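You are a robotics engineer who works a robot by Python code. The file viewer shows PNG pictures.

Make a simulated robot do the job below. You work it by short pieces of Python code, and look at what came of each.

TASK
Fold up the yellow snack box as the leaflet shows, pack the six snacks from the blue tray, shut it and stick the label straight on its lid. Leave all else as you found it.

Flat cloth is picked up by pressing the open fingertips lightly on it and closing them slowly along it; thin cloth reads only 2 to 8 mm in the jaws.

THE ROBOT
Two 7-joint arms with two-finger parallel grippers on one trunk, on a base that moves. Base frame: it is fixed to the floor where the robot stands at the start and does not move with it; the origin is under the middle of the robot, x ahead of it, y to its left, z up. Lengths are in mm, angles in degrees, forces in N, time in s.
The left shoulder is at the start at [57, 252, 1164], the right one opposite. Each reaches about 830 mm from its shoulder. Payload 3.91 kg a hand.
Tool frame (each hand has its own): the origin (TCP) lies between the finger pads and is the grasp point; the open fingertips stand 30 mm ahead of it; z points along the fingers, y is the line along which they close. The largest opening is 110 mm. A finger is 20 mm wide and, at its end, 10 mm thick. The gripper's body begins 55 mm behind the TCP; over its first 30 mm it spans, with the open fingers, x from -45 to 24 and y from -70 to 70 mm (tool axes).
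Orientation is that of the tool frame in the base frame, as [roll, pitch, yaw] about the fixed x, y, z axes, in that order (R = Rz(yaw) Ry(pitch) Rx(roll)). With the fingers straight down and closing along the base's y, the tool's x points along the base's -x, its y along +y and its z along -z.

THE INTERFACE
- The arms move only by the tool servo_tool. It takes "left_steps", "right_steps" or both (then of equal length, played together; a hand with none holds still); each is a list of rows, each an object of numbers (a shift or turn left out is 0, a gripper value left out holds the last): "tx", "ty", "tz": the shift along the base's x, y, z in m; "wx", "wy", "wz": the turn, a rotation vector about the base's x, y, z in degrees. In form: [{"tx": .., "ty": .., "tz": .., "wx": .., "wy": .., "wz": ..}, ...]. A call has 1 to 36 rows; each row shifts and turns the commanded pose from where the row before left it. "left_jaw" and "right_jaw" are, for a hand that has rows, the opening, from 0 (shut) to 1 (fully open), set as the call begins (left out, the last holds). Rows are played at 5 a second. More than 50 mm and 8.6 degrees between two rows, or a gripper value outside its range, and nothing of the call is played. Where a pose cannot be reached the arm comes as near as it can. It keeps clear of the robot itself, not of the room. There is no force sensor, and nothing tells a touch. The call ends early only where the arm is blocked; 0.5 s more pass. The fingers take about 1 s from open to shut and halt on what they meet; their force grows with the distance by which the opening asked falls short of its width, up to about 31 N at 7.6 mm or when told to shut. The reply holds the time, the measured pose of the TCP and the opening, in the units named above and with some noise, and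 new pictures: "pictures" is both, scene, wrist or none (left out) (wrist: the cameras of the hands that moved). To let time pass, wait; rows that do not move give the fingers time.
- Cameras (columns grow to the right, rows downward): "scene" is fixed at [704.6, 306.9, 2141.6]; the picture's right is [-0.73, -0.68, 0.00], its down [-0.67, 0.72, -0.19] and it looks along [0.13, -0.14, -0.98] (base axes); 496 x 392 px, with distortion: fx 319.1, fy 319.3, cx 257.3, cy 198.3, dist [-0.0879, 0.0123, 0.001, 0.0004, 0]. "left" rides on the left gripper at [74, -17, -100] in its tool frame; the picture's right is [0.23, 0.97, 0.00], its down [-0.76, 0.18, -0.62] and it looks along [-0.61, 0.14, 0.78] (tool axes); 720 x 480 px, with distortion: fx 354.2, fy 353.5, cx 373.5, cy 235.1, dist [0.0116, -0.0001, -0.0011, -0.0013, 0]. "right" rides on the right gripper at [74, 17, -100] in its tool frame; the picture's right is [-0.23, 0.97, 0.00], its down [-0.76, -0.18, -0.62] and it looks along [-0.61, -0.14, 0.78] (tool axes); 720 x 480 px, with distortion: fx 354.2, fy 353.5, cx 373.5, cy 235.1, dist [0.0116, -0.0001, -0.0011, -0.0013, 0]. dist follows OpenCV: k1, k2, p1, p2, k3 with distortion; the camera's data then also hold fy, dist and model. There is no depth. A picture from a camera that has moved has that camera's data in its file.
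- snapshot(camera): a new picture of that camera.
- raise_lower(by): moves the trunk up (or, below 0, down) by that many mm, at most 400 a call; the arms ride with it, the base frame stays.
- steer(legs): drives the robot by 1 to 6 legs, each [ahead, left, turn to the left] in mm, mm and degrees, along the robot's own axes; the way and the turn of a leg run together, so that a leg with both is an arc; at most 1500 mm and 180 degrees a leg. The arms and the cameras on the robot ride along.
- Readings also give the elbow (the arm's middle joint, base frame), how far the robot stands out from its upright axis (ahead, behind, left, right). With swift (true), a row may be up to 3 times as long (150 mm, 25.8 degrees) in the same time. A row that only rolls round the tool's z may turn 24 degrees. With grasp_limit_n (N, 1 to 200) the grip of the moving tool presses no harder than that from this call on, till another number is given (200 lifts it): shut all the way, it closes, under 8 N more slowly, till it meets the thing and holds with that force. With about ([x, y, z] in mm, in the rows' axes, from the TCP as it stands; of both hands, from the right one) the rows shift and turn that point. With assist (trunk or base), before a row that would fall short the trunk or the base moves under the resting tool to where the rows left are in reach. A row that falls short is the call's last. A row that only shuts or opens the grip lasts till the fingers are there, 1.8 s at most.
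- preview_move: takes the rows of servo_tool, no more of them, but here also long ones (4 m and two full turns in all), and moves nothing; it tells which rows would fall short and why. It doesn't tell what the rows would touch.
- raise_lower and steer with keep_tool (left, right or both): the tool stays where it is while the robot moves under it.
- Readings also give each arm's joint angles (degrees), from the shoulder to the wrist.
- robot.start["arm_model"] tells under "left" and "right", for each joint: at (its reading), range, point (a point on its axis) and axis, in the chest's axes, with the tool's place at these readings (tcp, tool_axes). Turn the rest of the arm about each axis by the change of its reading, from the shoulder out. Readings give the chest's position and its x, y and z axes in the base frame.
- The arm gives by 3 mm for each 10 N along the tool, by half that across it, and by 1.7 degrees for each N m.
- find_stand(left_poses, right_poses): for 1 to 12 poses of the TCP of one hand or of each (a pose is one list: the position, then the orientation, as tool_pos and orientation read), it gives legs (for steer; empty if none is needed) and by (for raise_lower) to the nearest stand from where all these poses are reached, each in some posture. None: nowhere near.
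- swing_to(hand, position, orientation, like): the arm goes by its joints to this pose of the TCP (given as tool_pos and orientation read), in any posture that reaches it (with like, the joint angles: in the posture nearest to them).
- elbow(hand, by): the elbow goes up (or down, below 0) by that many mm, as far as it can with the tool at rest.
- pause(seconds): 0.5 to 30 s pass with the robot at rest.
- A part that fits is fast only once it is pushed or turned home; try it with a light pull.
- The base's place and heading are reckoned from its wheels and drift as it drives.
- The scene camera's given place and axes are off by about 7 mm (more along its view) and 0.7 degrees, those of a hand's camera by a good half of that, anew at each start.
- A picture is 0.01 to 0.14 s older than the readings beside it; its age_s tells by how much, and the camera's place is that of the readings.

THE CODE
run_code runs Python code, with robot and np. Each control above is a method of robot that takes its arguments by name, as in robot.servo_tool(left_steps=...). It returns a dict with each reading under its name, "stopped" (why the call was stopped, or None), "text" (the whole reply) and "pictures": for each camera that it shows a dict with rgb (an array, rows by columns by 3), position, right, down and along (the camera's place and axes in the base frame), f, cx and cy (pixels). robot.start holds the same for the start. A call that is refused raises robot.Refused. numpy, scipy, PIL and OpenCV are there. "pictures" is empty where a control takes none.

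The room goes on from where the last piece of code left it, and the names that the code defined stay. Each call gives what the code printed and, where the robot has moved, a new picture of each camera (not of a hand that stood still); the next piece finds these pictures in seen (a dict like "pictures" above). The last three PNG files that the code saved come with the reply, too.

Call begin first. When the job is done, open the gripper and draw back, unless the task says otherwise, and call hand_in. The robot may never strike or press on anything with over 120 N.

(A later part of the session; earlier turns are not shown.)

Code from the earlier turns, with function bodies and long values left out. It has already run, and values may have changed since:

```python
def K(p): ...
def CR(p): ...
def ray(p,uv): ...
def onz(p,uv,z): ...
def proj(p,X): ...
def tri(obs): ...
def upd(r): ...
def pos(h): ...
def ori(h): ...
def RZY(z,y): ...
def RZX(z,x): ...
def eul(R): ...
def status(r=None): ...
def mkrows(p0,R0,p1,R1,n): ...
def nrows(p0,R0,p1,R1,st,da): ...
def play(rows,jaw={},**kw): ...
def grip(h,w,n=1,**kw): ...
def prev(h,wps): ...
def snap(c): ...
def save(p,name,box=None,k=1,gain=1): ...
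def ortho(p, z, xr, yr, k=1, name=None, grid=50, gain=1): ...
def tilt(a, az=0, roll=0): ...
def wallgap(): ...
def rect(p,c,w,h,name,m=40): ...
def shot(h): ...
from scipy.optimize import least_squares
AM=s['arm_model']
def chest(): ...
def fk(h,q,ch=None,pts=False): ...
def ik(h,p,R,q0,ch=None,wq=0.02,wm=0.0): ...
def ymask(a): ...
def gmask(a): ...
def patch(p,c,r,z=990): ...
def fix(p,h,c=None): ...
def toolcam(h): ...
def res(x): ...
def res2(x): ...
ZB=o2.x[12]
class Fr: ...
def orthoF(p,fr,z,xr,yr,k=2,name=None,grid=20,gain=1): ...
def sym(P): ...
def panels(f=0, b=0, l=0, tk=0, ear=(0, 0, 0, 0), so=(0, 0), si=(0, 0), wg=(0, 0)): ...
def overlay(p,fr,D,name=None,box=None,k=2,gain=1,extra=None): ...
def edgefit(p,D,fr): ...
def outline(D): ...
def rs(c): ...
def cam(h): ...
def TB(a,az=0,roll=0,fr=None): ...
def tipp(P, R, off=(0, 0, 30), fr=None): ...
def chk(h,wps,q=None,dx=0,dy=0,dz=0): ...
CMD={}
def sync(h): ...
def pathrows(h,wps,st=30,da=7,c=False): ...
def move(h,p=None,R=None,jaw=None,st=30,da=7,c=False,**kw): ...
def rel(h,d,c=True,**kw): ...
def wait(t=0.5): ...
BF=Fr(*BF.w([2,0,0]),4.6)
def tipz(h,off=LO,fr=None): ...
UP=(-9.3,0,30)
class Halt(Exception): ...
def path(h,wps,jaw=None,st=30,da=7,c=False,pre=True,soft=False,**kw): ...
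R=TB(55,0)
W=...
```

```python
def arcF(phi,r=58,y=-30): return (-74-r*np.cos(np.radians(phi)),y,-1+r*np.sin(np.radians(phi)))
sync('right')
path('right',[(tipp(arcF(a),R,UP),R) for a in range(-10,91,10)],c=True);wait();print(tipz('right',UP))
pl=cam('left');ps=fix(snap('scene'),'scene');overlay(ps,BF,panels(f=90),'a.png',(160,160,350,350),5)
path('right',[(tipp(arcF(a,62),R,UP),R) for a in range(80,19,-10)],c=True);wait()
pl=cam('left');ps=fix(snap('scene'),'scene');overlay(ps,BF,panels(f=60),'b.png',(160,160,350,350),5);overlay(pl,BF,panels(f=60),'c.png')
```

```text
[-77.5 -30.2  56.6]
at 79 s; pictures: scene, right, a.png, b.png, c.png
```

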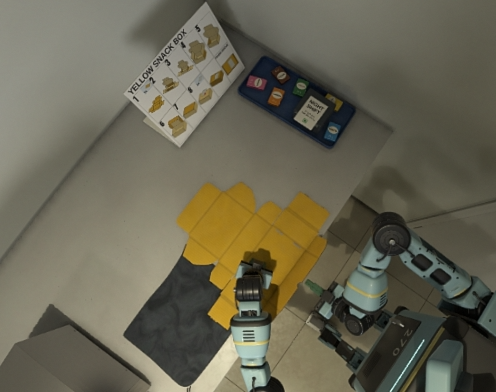

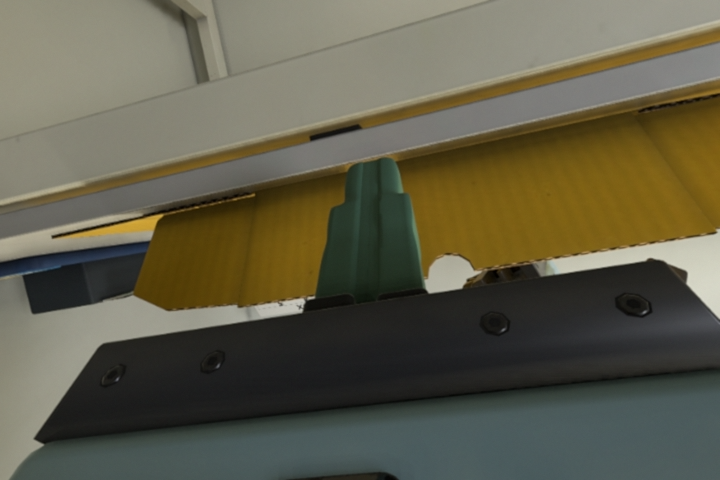

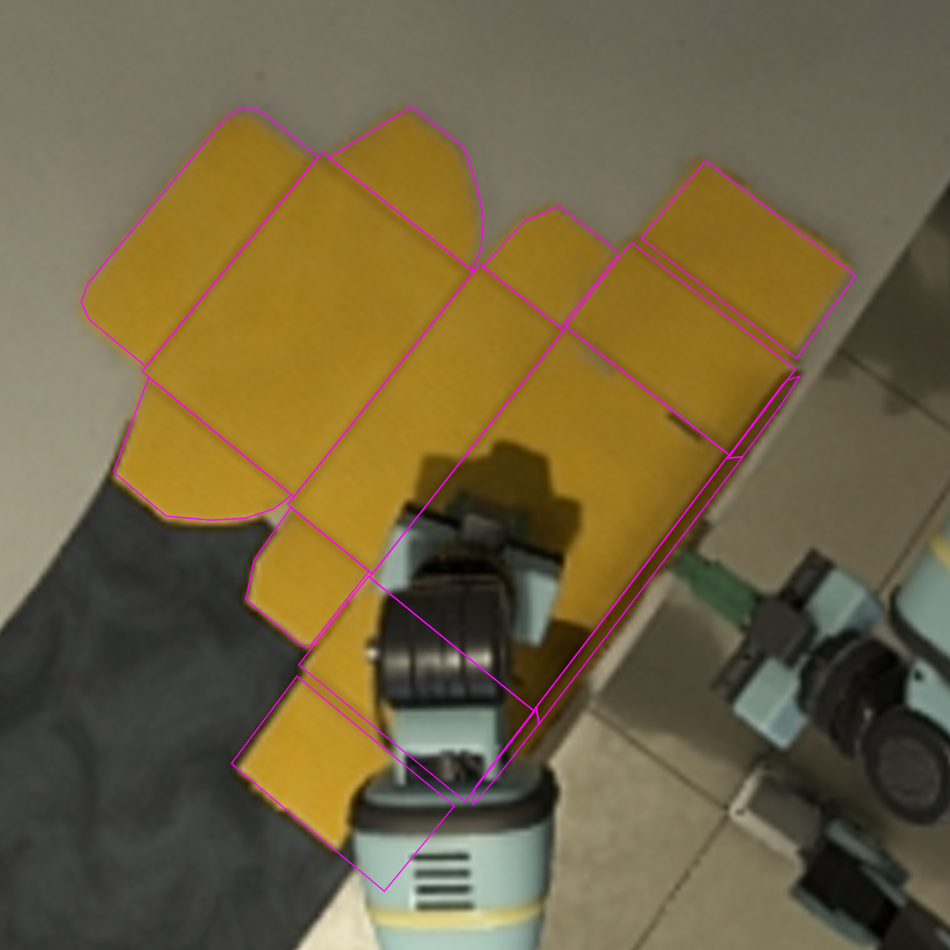

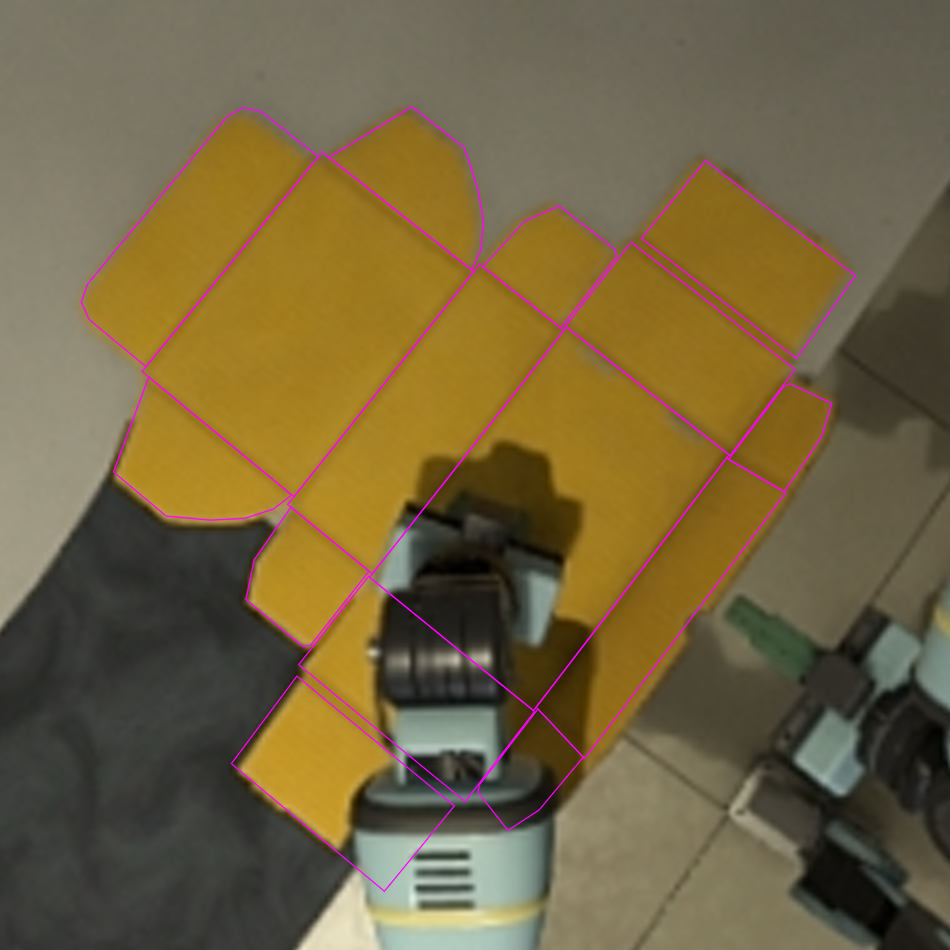

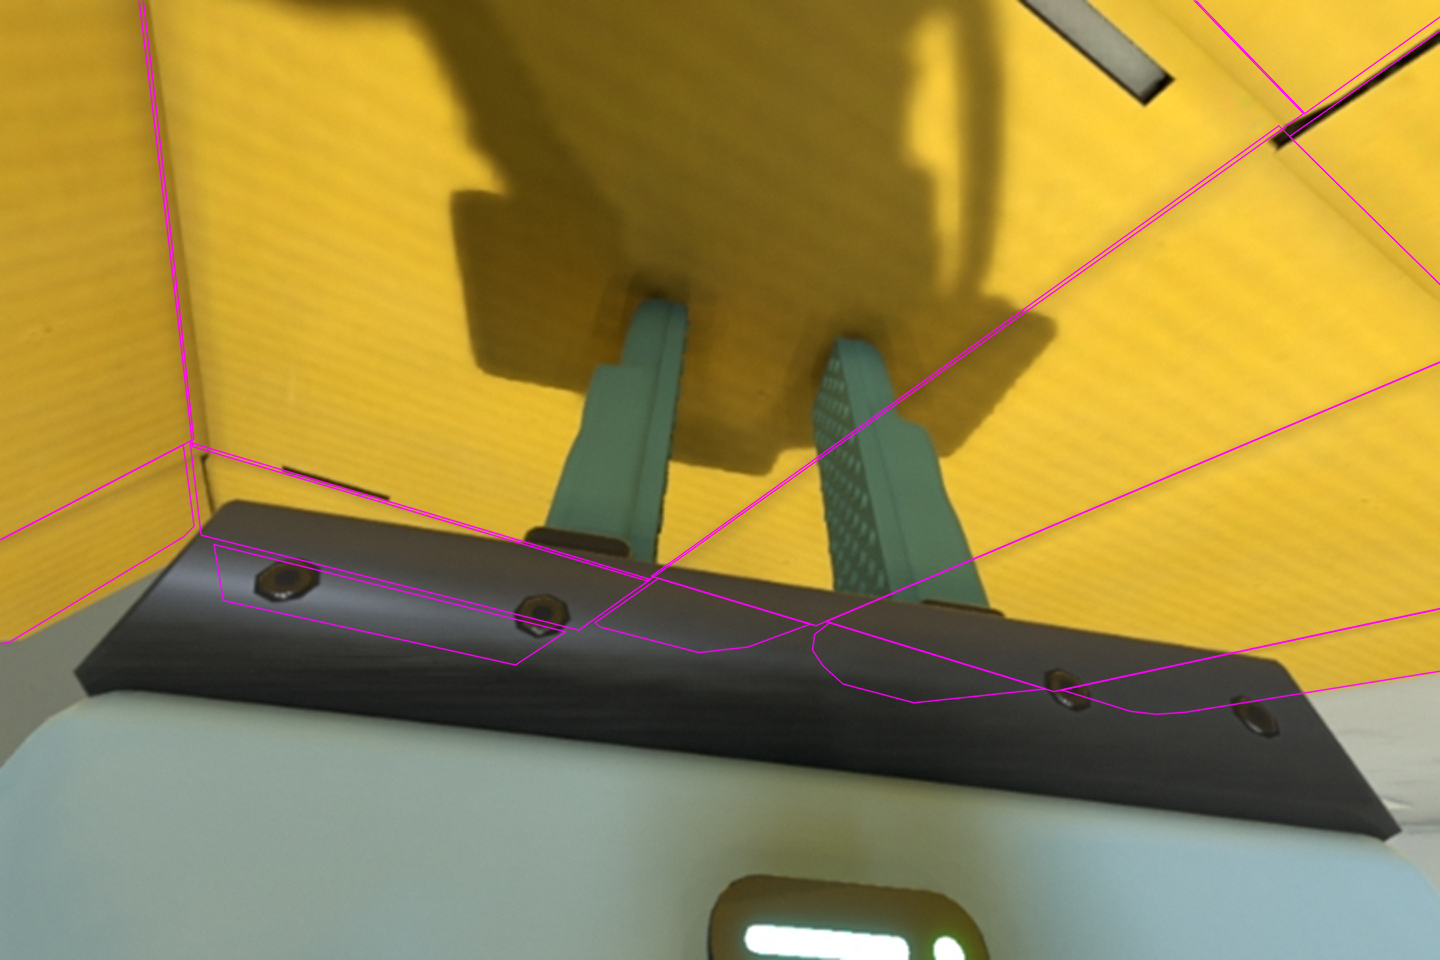

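```python
path('right',[(tipp(arcF(a,58),R,UP),R) for a in (40,55,70,80,90,100,108,115,120)],c=True);wait();print(tipz('right',UP))
pl=cam('left');ps=fix(snap('scene'),'scene');overlay(ps,BF,panels(f=122),'a.png',(160,160,350,350),5)
path('right',[(tipp(arcF(a,60),R,UP),R) for a in (110,100,90,75,60)],c=True);wait()
move('right',tipp((-130,-60,130),TB(25,0),UP),TB(25,0),jaw=110)
pr=cam('right');ps=fix(snap('scene'),'scene');overlay(ps,BF,panels(f=90),'b.png',(160,160,350,350),5);overlay(pr,BF,panels(f=90),'c.png')
```

```text
[-46.4 -27.4  51.2]
at 86 s; pictures: scene, right, a.png, b.png, c.png
```

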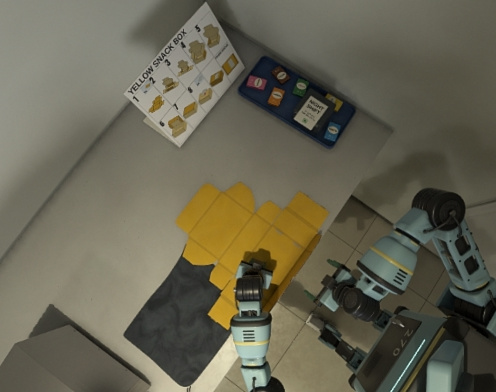

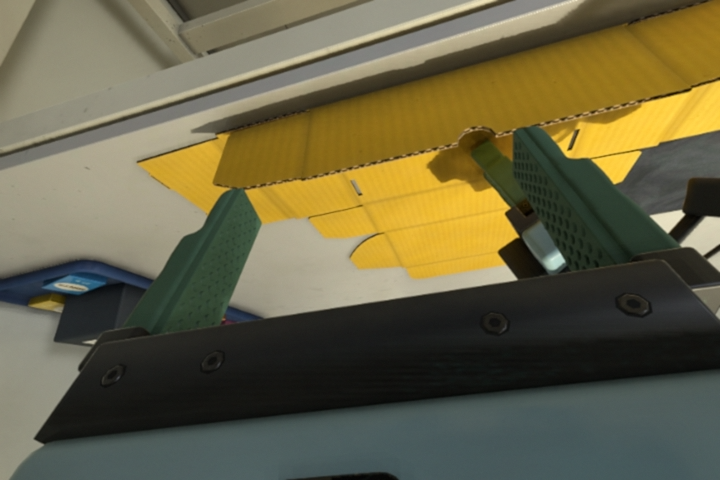

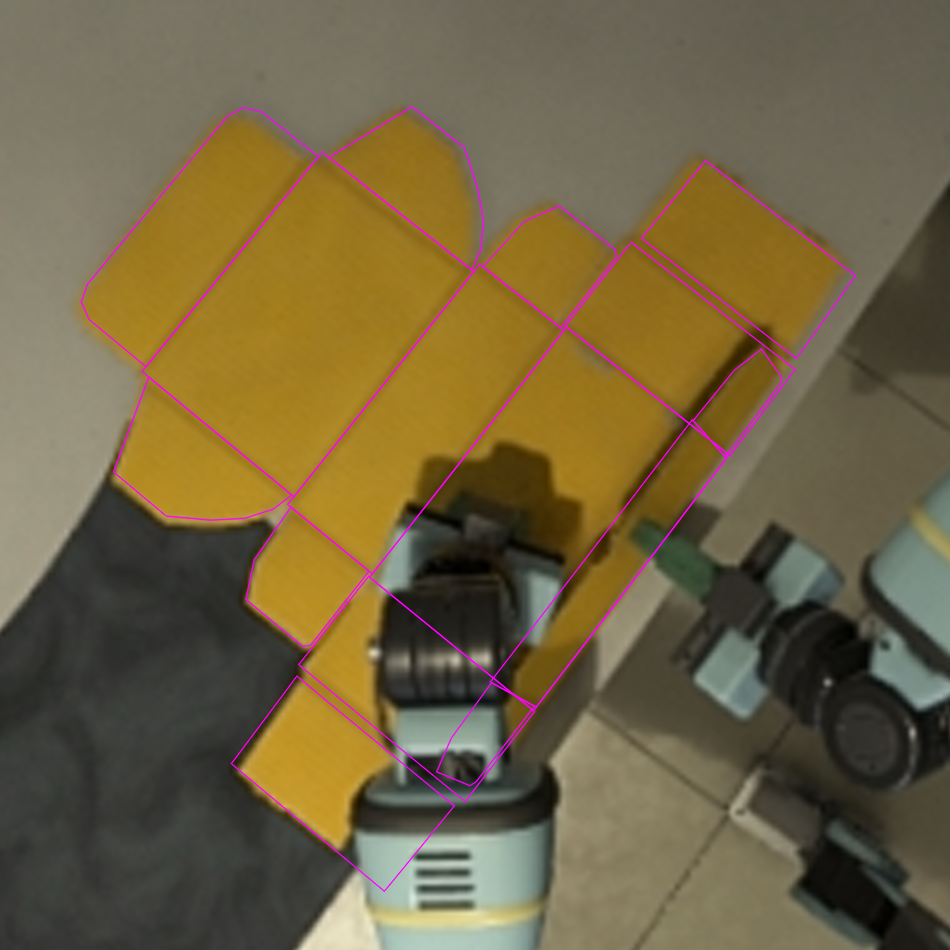

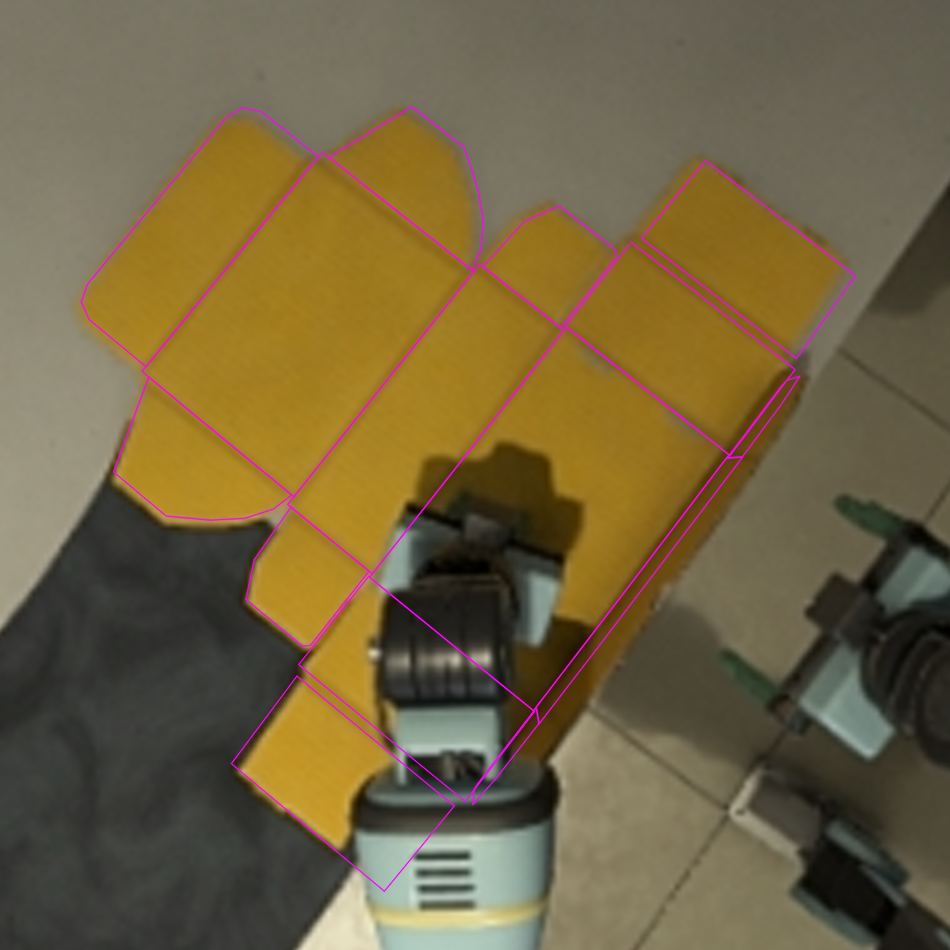

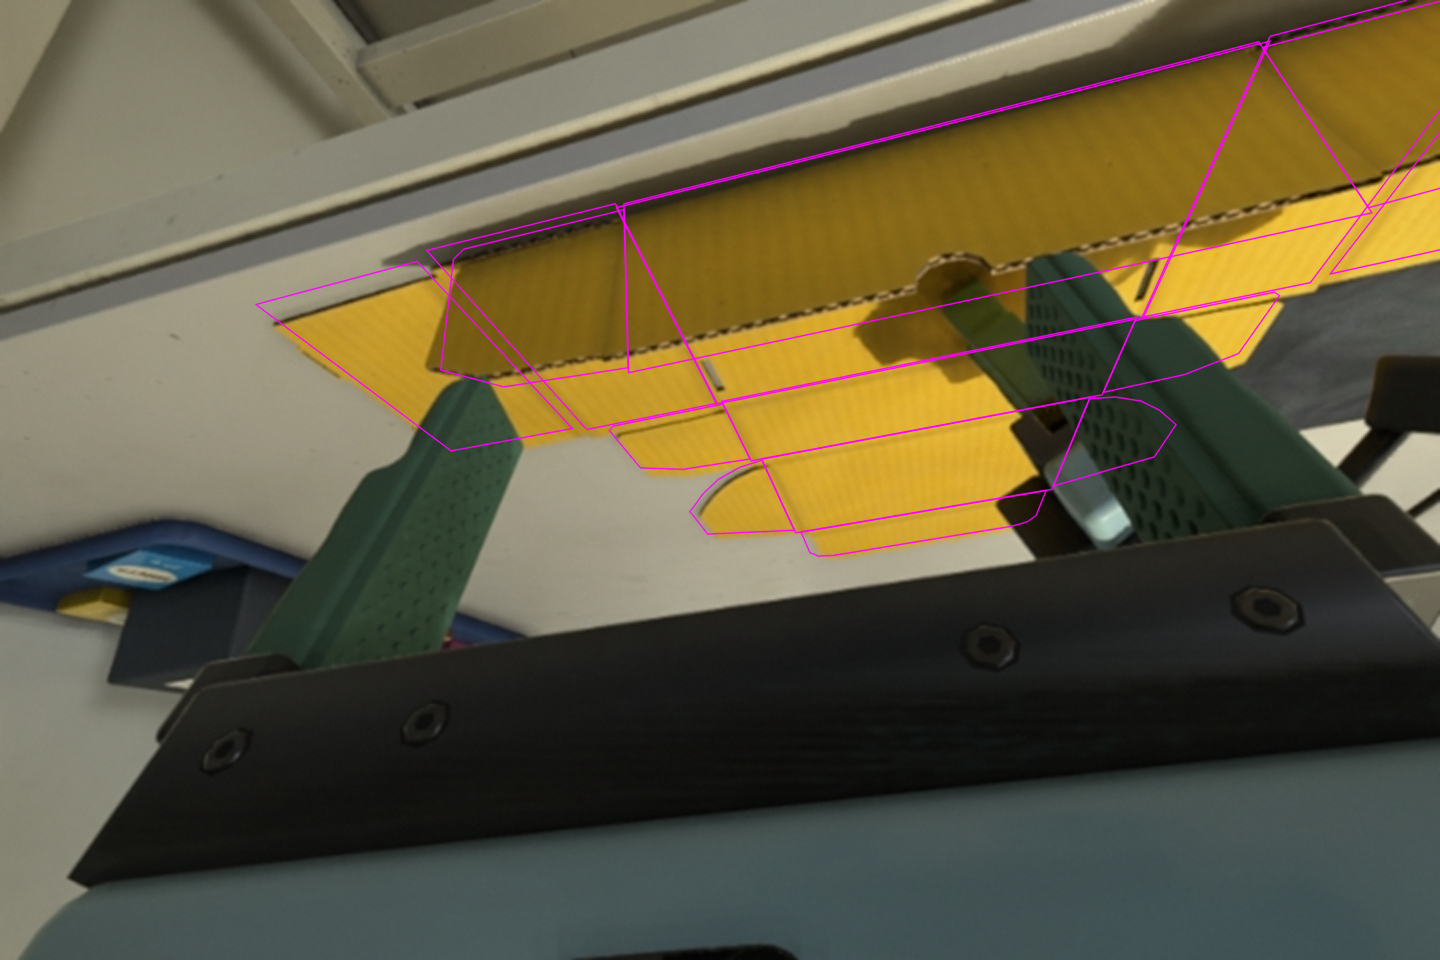

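```python
ANG=dict(f=75,b=0,l=0,tk=0,eFL=0,eFR=0,eBL=0,eBR=0,oL=0,oR=0,iL=0,iR=0,wL=0,wR=0)
def PD(A=None,**k):
    A=dict(A or ANG);A.update(k)
    return panels(A['f'],A['b'],A['l'],A['tk'],(A['eFL'],A['eFR'],A['eBL'],A['eBR']),(A['oL'],A['oR']),(A['iL'],A['iR']),(A['wL'],A['wR']))
def fit(obs,keys,pose=True,apply=True):
    # obs: (picture, panel, vertex index or 3D point, pixel)
    global BF
    def un(x):
        A=dict(ANG);A.update(zip(keys,x[3:]));return Fr(BF.o[0]+x[0],BF.o[1]+x[1],BF.o[2],BF.a+x[2]),A
    def f(x):
        fr,A=un(x);D=PD(A);r=[]
        for p,n,i,uv in obs:
            X=fr.w(D[n][i] if n else i);d=np.linalg.norm(X-p['position'])
            r+=list((proj(p,X)[0]-uv)*d/p['f']/(1+d/500))
        return np.r_[r,x[:3]*(0.01 if pose else 100),0.002*(x[3:]-[ANG[k] for k in keys])]
    o=least_squares(f,np.r_[0,0,0,[ANG[k] for k in keys]],loss='soft_l1');fr,A=un(o.x)
    print('shift',o.x[:3],{k:round(float(A[k]),1) for k in keys},'res',o.fun[:2*len(obs)])
    if apply: BF=fr;ANG.update(A)
def H(u,v,k=2,x0=0,y0=0): return ((u+0.5)/k-0.5+x0,(v+0.5)/k-0.5+y0)
fit([(pr,'iR',1,H(274,323)),(pr,'wR',5,H(714,538)),(pr,'f',1,H(613,355)),(pr,'f',2,H(1378,176)),(pr,None,(24,-107,0),H(706,363)),(pr,None,(54,-107,0),H(721,390)),(pr,None,(24,107,0),H(1154,261)),(pr,None,(54,107,0),H(1140,300)),(pr,'eBL',3,H(1283,305))],['f'])
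rel('left',[0,0,110],st=25)
Rl=TB(0,-175)
Wl=[(tipp((45,30,110),TB(10,-120)),TB(10,-120)),(tipp((50,25,60),Rl),Rl)];chk('left',Wl);prev('left',Wl)
```

```text
shift [ 5.7 -0.8  1.5] {'f': 78.4} res [ -0.    0.2   1.1  -0.5  -0.8   0.9   0.6   0.1   0.1  -0.8   0.4   0.1   0.3  -1.1  -0.4  -0.4 -14.7  17. ]
left off by [ 1.5 -1.6  3.8]
l [102.  -3. -84.  31.  97. -96. -85.] err 0.4 0.1 elbow [ 429.  490. 1285.] wrist [ 713.  373. 1319.]
l [  99.   -6.  -89.   34.   90.  -91. -136.] err 0.4 0.1 elbow [ 429.  476. 1265.] wrist [ 703.  333. 1272.]
every row is in reach
at 87 s; pictures: scene, left
```

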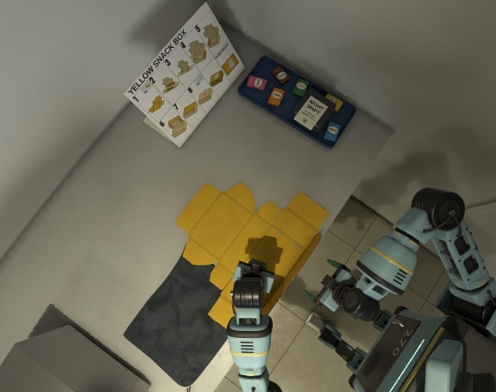

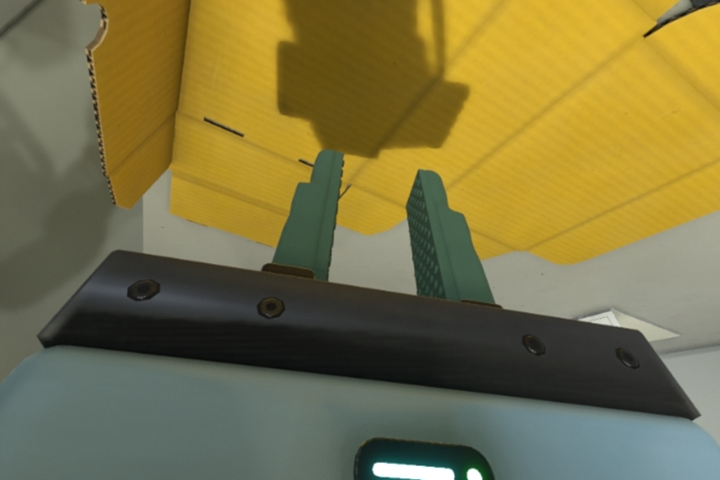

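```python
Rl=TB(0,-175)
path('left',[(tipp((45,30,100),TB(10,-120)),TB(10,-120)),(tipp((45,25,60),Rl),Rl)],jaw=100)
pl=cam('left');overlay(pl,BF,PD(),'a.png')
def press(h,P,R,off=(0,0,30),depth=4,z0=1.7):
    move(h,tipp((P[0],P[1],z0+7),R,off),R,st=20);wait();sync(h)
    move(h,tipp((P[0],P[1],z0-depth),R,off),R,c=True,st=4);print('press',h,tipz(h,off))
press('left',(48,25),Rl)
R=TB(48,0);TC=(0,0,30)
path('right',[(tipp(arcF(70,85,-35),R,TC),R),(tipp(arcF(65,58,-35),R,TC),R)],jaw=0);sync('right')
path('right',[(tipp(arcF(a,58,-35),R,TC),R) for a in (75,85,95,105,115,122,128,133)],c=True);wait();print(tipz('right',TC))
pl=cam('left');overlay(pl,BF,PD(f=135),'b.png')
path('right',[(tipp(arcF(a,60,-35),R,TC),R) for a in (125,110,100,90,75,60)],c=True);wait(1)
pl=cam('left');overlay(pl,BF,PD(f=90),'c.png')
```

```text
press left [46.7 24.8 -0.2]
[-38.1 -36.6  41.6]
at 101 s; pictures: scene, right, left, a.png, b.png, c.png
```

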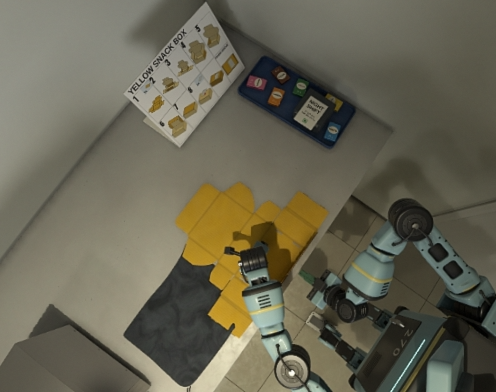

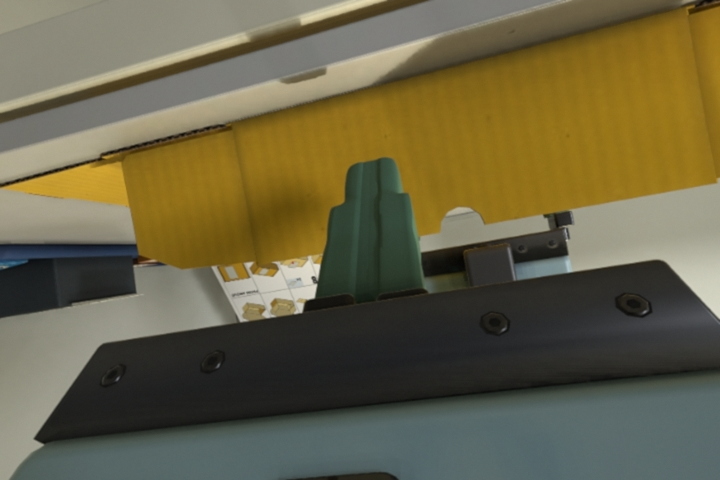

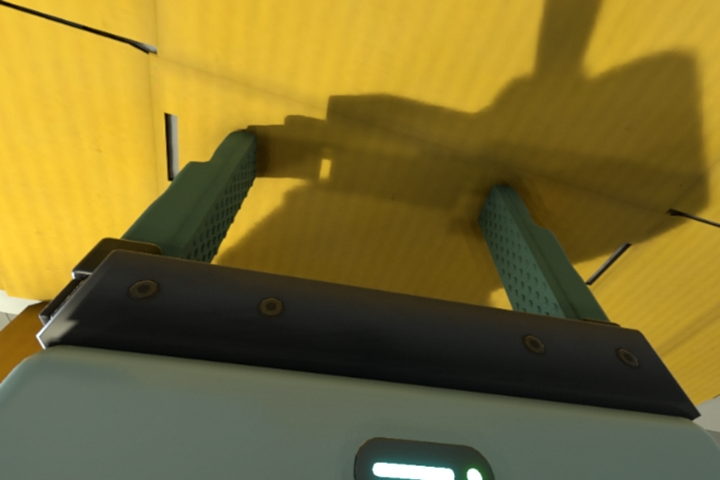

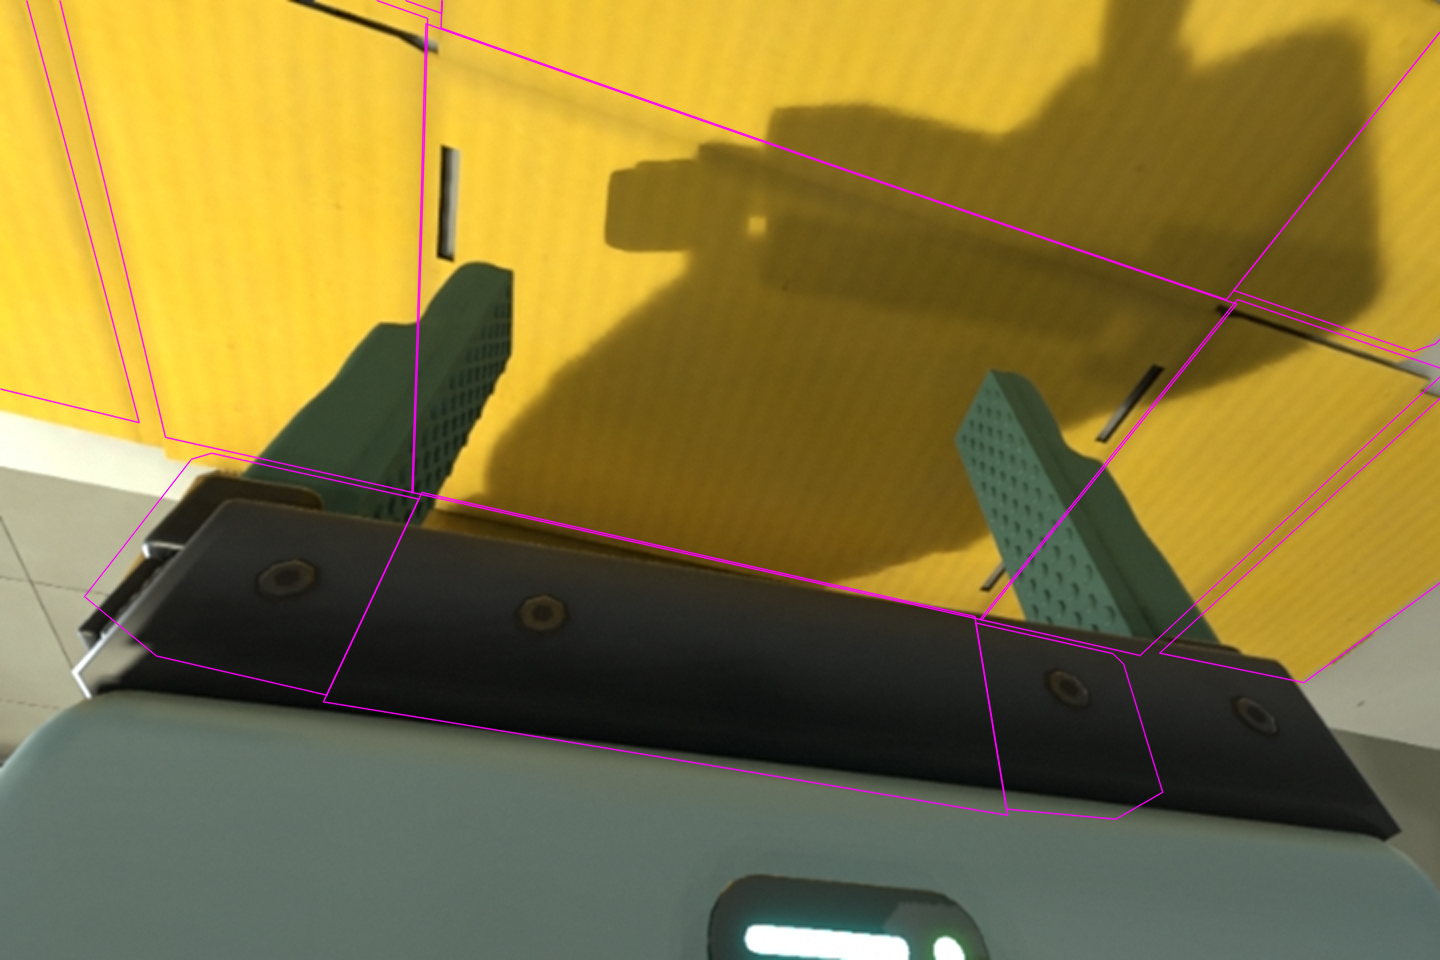

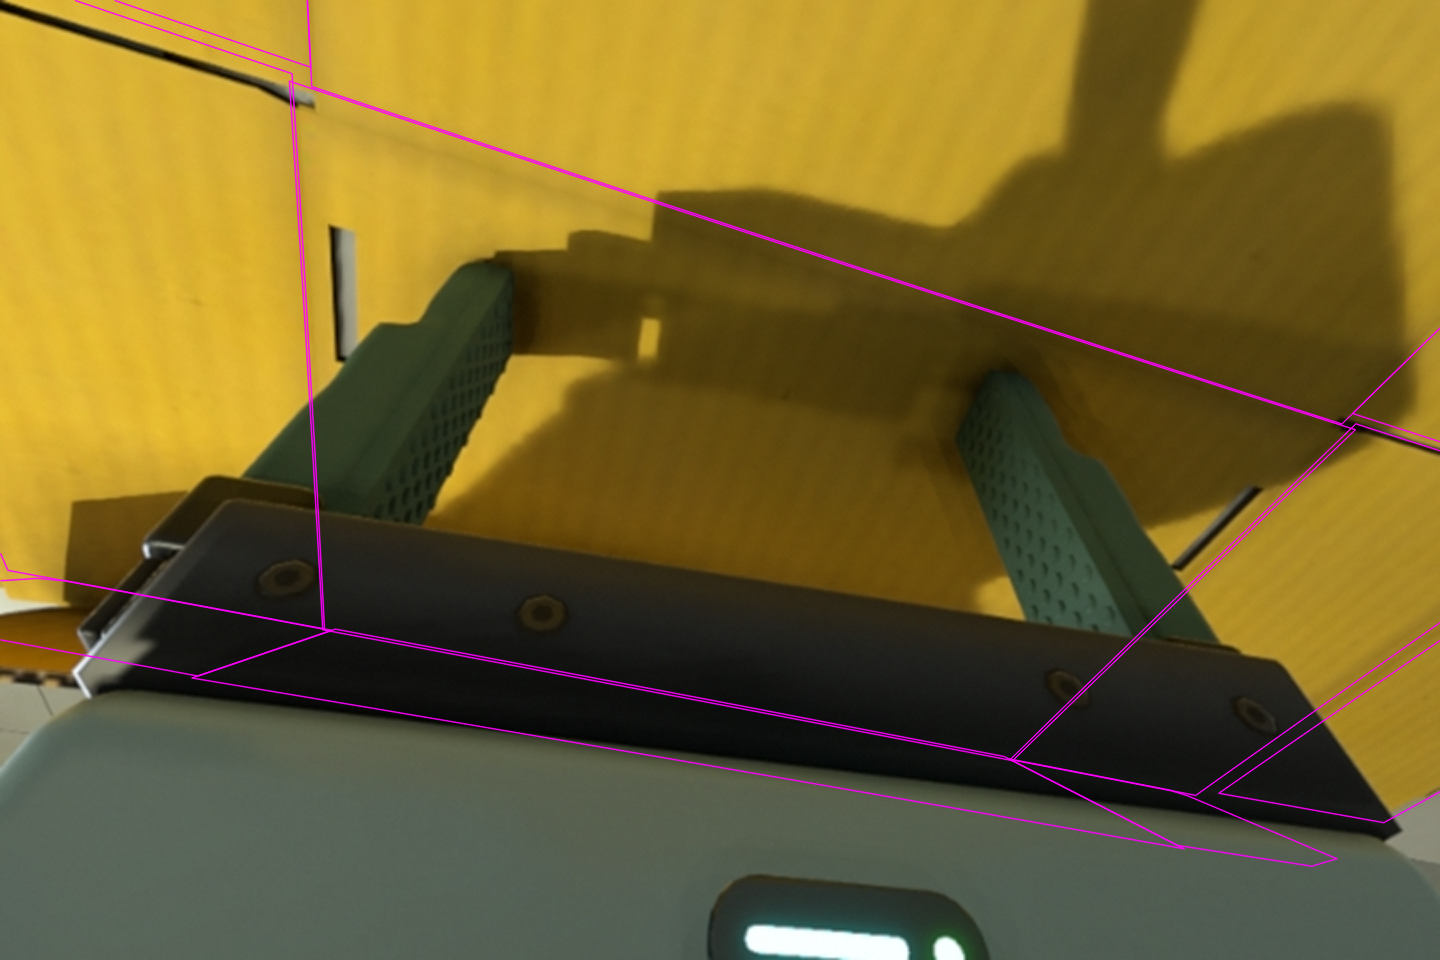

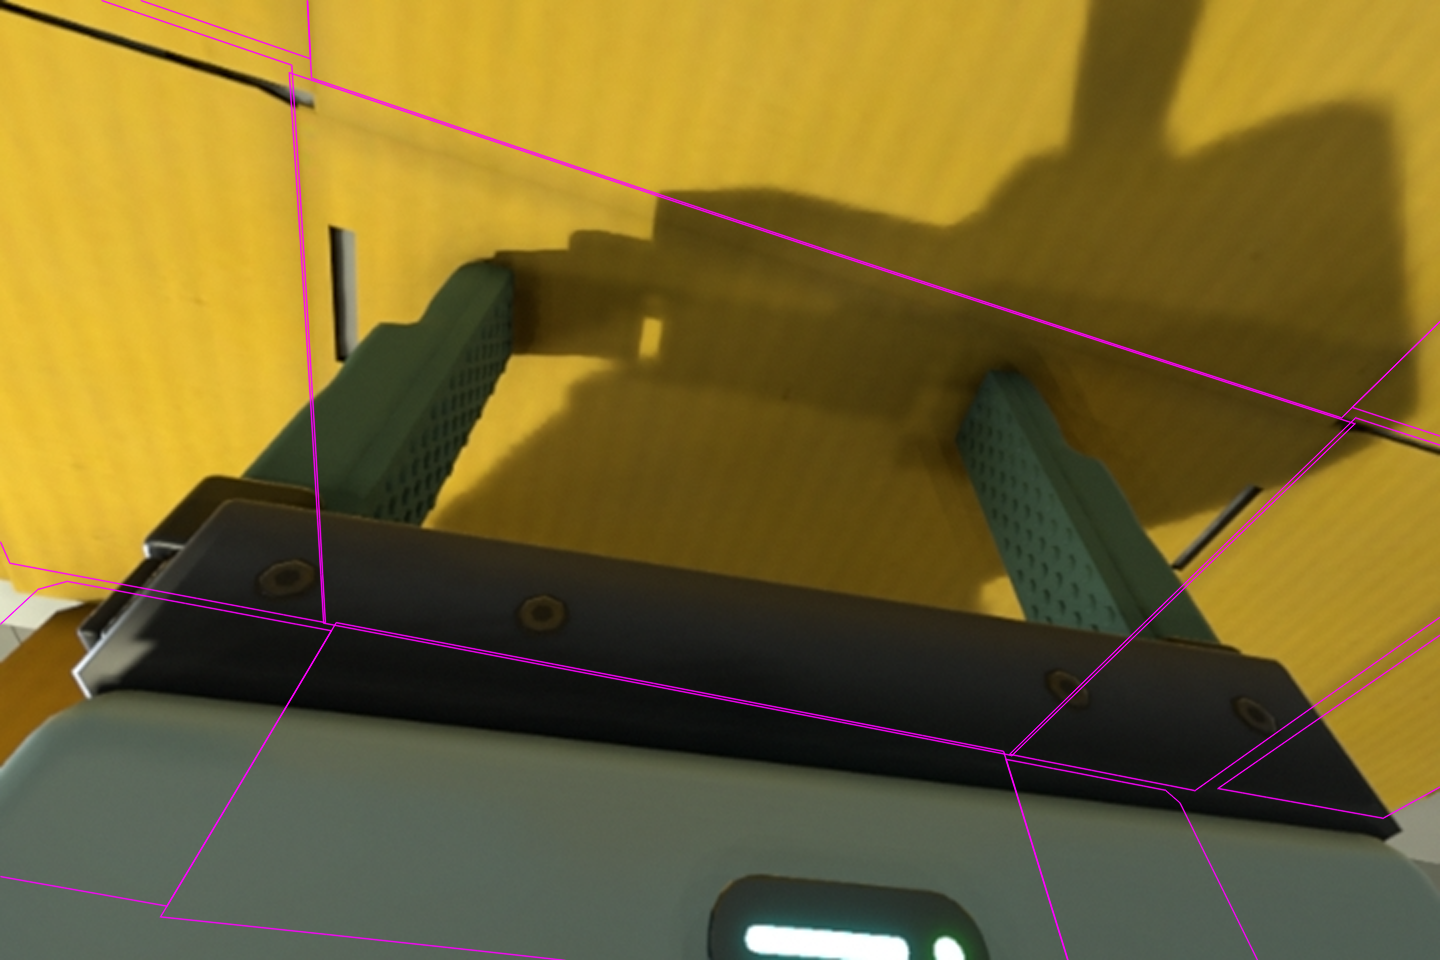

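```python
path('right',[(tipp((-125,-40,110),TB(35,0)),TB(35,0)),(tipp((-40,-170,150),TB(15,50)),TB(15,50))],jaw=110);status()
pr=cam('right');overlay(pr,BF,PD(f=90),'a.png')
ps=fix(snap('scene'),'scene');overlay(ps,BF,PD(f=90),'b.png',(160,160,350,350),5)
```

```text
Traceback (most recent call last):
  File "code28", line 1, in <module>
    path('right',[(tipp((-125,-40,110),TB(35,0)),TB(35,0)),(tipp((-40,-170,150),TB(15,50)),TB(15,50))],jaw=110);status()
    ~~~~^^^^^^^^^^^^^^^^^^^^^^^^^^^^^^^^^^^^^^^^^^^^^^^^^^^^^^^^^^^^^^^^^^^^^^^^^^^^^^^^^^^^^^^^^^^^^^^^^^^^^^^
  File "code22", line 7, in path
    CMD[h]=old;raise Halt('preview: '+t)
               ^^^^^^^^^^^^^^^^^^^^^^^^^
Halt: preview: right hand would fall short: row 11 (row 11: joint 7 at its end (1 is at the shoulder); short by 5.0 mm and 2.0 degrees; another posture of the arm reaches the last pose; with assist the robot looks for a place from which the rows are in reach)
at 101 s; pictures: scene
```

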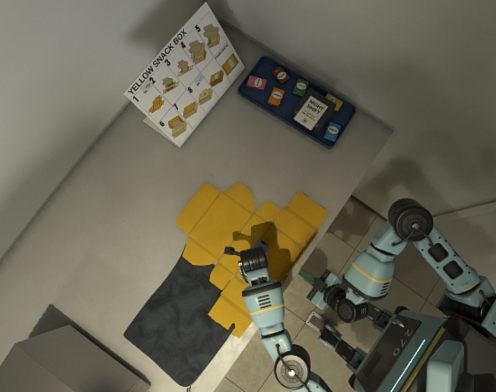

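```python
path('right',[(tipp((-125,-40,110),TB(35,0)),TB(35,0)),(tipp((-70,-130,150),TB(0,25)),TB(0,25))],jaw=110);status()
pr=cam('right');overlay(pr,BF,PD(f=90),'a.png')
ps=fix(snap('scene'),'scene');overlay(ps,BF,PD(f=90),'b.png',(160,160,350,350),5)
```

```text
left [701.9, 332.5, 1022.5] [-179.8, -0.3, 11.4] w 100.0 q [91.6, -6.7, -83.7, 31.6, 80.6, -88.4, -136.6] el [422.7, 469.1, 1224.4]
right [601.5, 164.0, 1172.2] [179.2, -0.2, -148.5] w 109.9 q [117.9, 29.2, -101.0, 90.1, -71.7, 89.0, -146.5] el [446.9, -104.4, 1356.6]
stopped None base [111.8, 250.4, 6.0] chest [99.9, 250.0, 1260.4] t 103.8
at 104 s; pictures: scene, right, a.png, b.png
```

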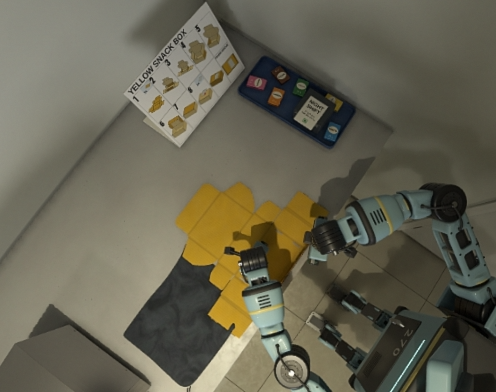

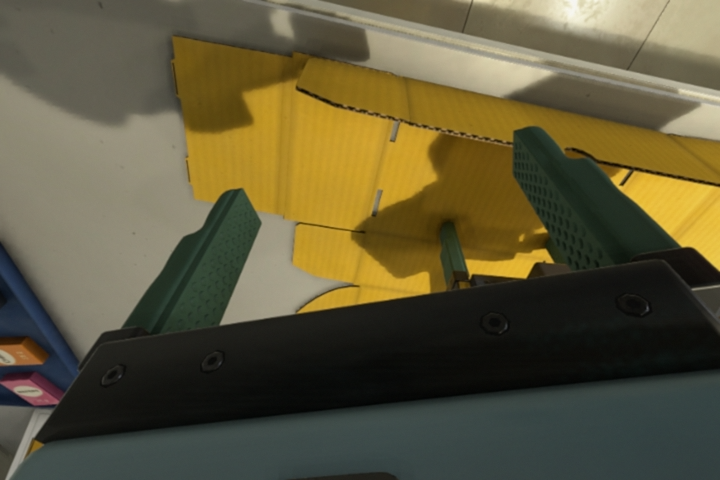

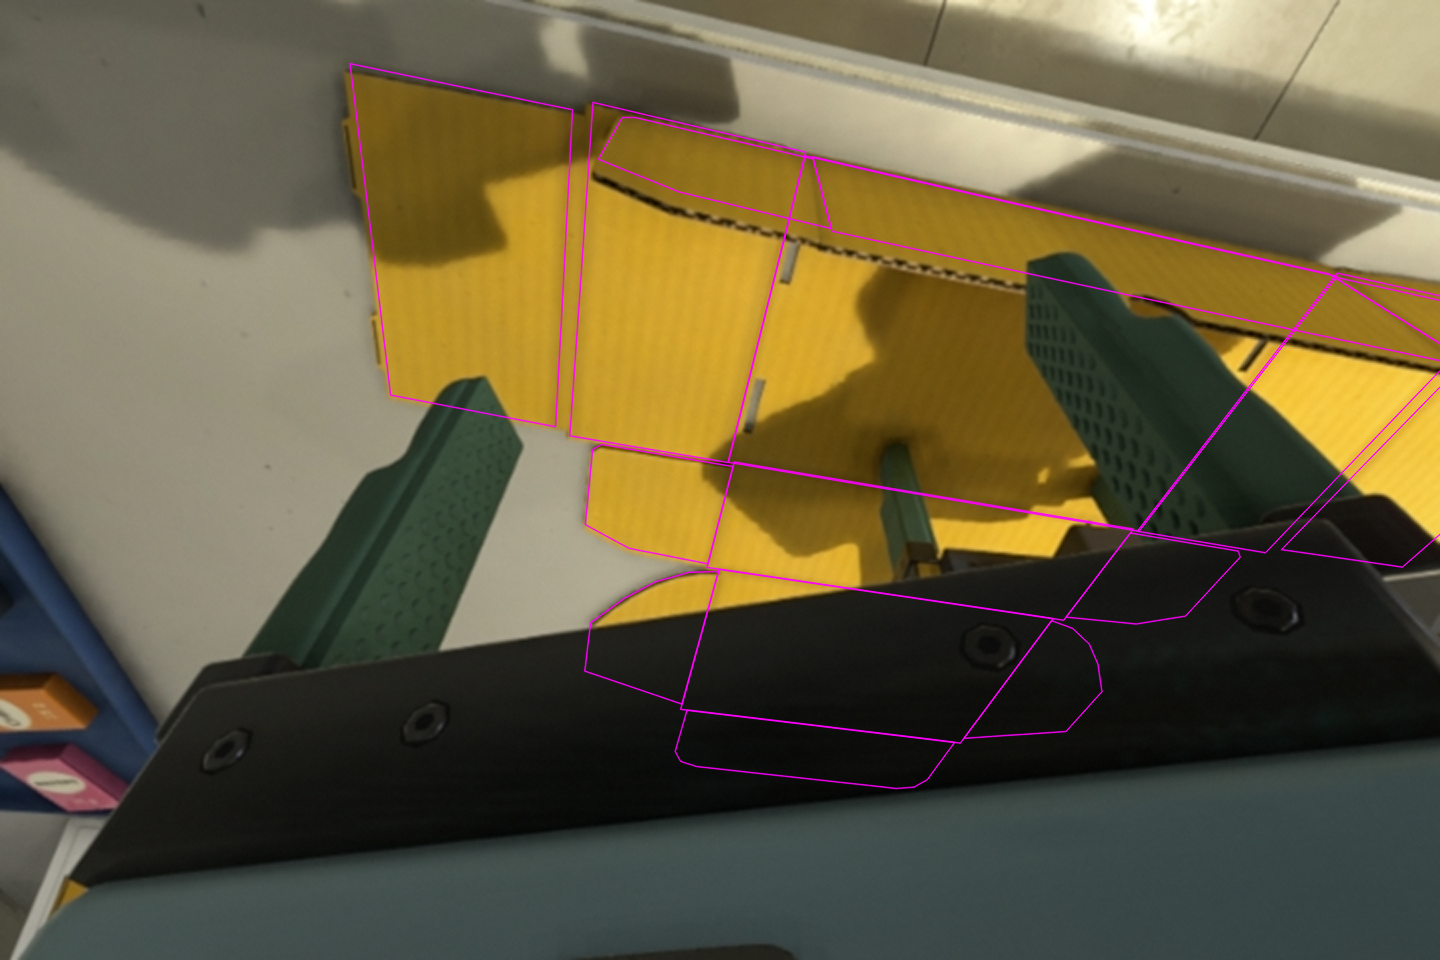

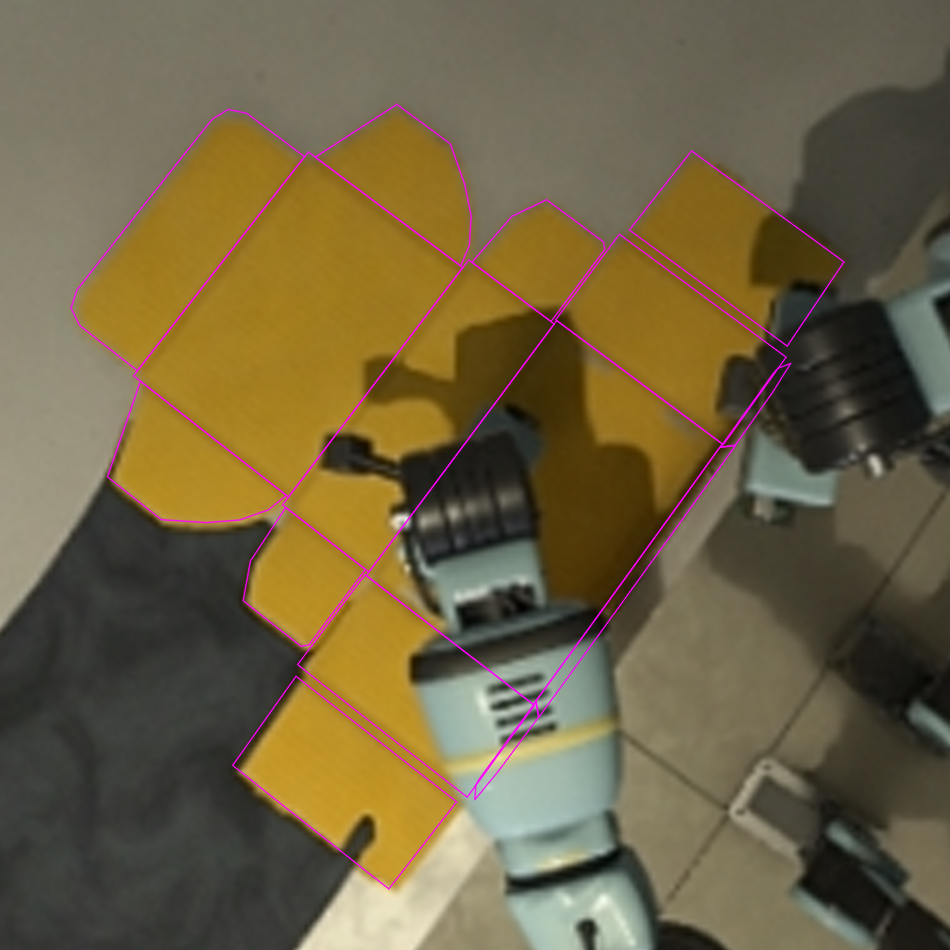

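```python
ANG['f']=93
fit([(pr,'iR',1,H(346,71)),(pr,'f',1,H(822,243)),(pr,None,(24,-107,0),H(759,380)),(pr,None,(54,-107,0),H(749,432)),(pr,None,(54,107,0),H(1245,371)),(pr,'eBR',3,H(586,525)),(pr,'oR',0,H(808,155)),(pr,'oL',0,H(1338,272)),(pl,None,(54,107,0),H(343,229)),(pl,None,(24,-107,0),H(1179,568)),(pl,None,(54,-107,0),H(1256,489))],['f'])
TF=Fr(551,300,ZB,6.35)
print(TF.l(BF.o),BF.a)
NF=Fr(*TF.w([82,70,0]),6.35-90)
def forkR(phi,fr):
    # fingers along +y of the box, camera side (tool x) pointing along the wall, away from the crease
    return fr.R*RZX([0,1,0],[np.cos(np.radians(phi)),0,np.sin(np.radians(phi))])
def arcB(phi,r=55,y=-98): return np.array([74+r*np.cos(np.radians(phi)),y,-1+r*np.sin(np.radians(phi))])
rng=np.random.default_rng(0)
def sols(h,p,R,n=25,dx=0,dy=0,dz=0):
    c,C=chest();ch=(c+TF.R.apply([dx,dy,dz]),C);rg=np.array(AM[h]['range'],float);out=[]
    for i in range(n):
        q=rng.uniform(rg[:,0],rg[:,1]);q,e,a=ik(h,np.array(p,float),R,q,ch,wq=0.001,wm=6)
        if e<2 and a<1 and not any(np.abs(q-o).max()<15 for o in out): out.append(q)
    for q in out: print(q.round(),'margin %.0f'%np.min(np.minimum(q-rg[:,0],rg[:,1]-q)),'elbow',fk(h,q,ch,True)[2][3].round())
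    return out
for phi in(0,90):
    R=forkR(phi,NF);print(phi,tipp(arcB(phi),R,fr=NF));sols('right',tipp(arcB(phi),R,fr=NF),R,12)
```

```text
shift [-2.9 -0.9  1.1] {'f': 93.8} res [ -0.3  -0.7  -0.1  -0.    1.1  -0.5   0.4  -0.4 -29.4  40.2   0.7   0.   -1.9  -1.8   1.1  -3.7  -1.7  -0.5   0.5  -0.4   1.2  -1.1]
[102.1  -9.3   0. ] 7.119661782363119
0 [511.8 236.3 991.5]
[ 12.  15. -55. 117. -68. -61. -19.] margin 27 elbow [192. -58. 932.]
90 [ 505.7  290.9 1046.5]
[ 15.   4. -58. 118. 114.  65.  59.] margin 26 elbow [205.   7. 929.]
[  23.    9.  -64.  118.  -63.  -73. -117.] margin 26 elbow [246. -11. 939.]
at 104 s; pictures: none, as the robot has not moved
```

```python
move('right',[520,40,1200],tilt(10,15));print(wallgap())
rel('left',[0,0,105],st=25)
Rl=TB(0,-90)
path('left',[(tipp((-69,35,105),Rl),Rl)],jaw=50);wait();status()
pl=cam('left');overlay(pl,BF,PD(),'a.png')
chk('left',[(tipp((-70,35,40),TB(0,-90,fr=NF),fr=NF),TB(0,-90,fr=NF))])
```

```text
177
left [579.4, 330.0, 1128.1] [180.0, 0.2, 97.2] w 50.1 q [97.3, 13.5, -79.0, 83.3, 88.3, -100.8, -19.3] el [418.0, 588.9, 1263.2]
right [521.6, 41.6, 1199.4] [-179.5, 10.1, -165.1] w 109.9 q [127.8, 57.2, -101.2, 121.2, -77.3, 88.4, -125.8] el [355.7, -240.7, 1356.0]
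stopped None base [111.8, 250.4, 6.0] chest [100.6, 250.2, 1259.1] t 111.1
l [  99.   22.  -93.   69.   92.  -88. -132.] err 0.1 0.0 elbow [ 402.  633. 1262.] wrist [ 652.  452. 1252.]
at 112 s; pictures: scene, right, left, a.png
```

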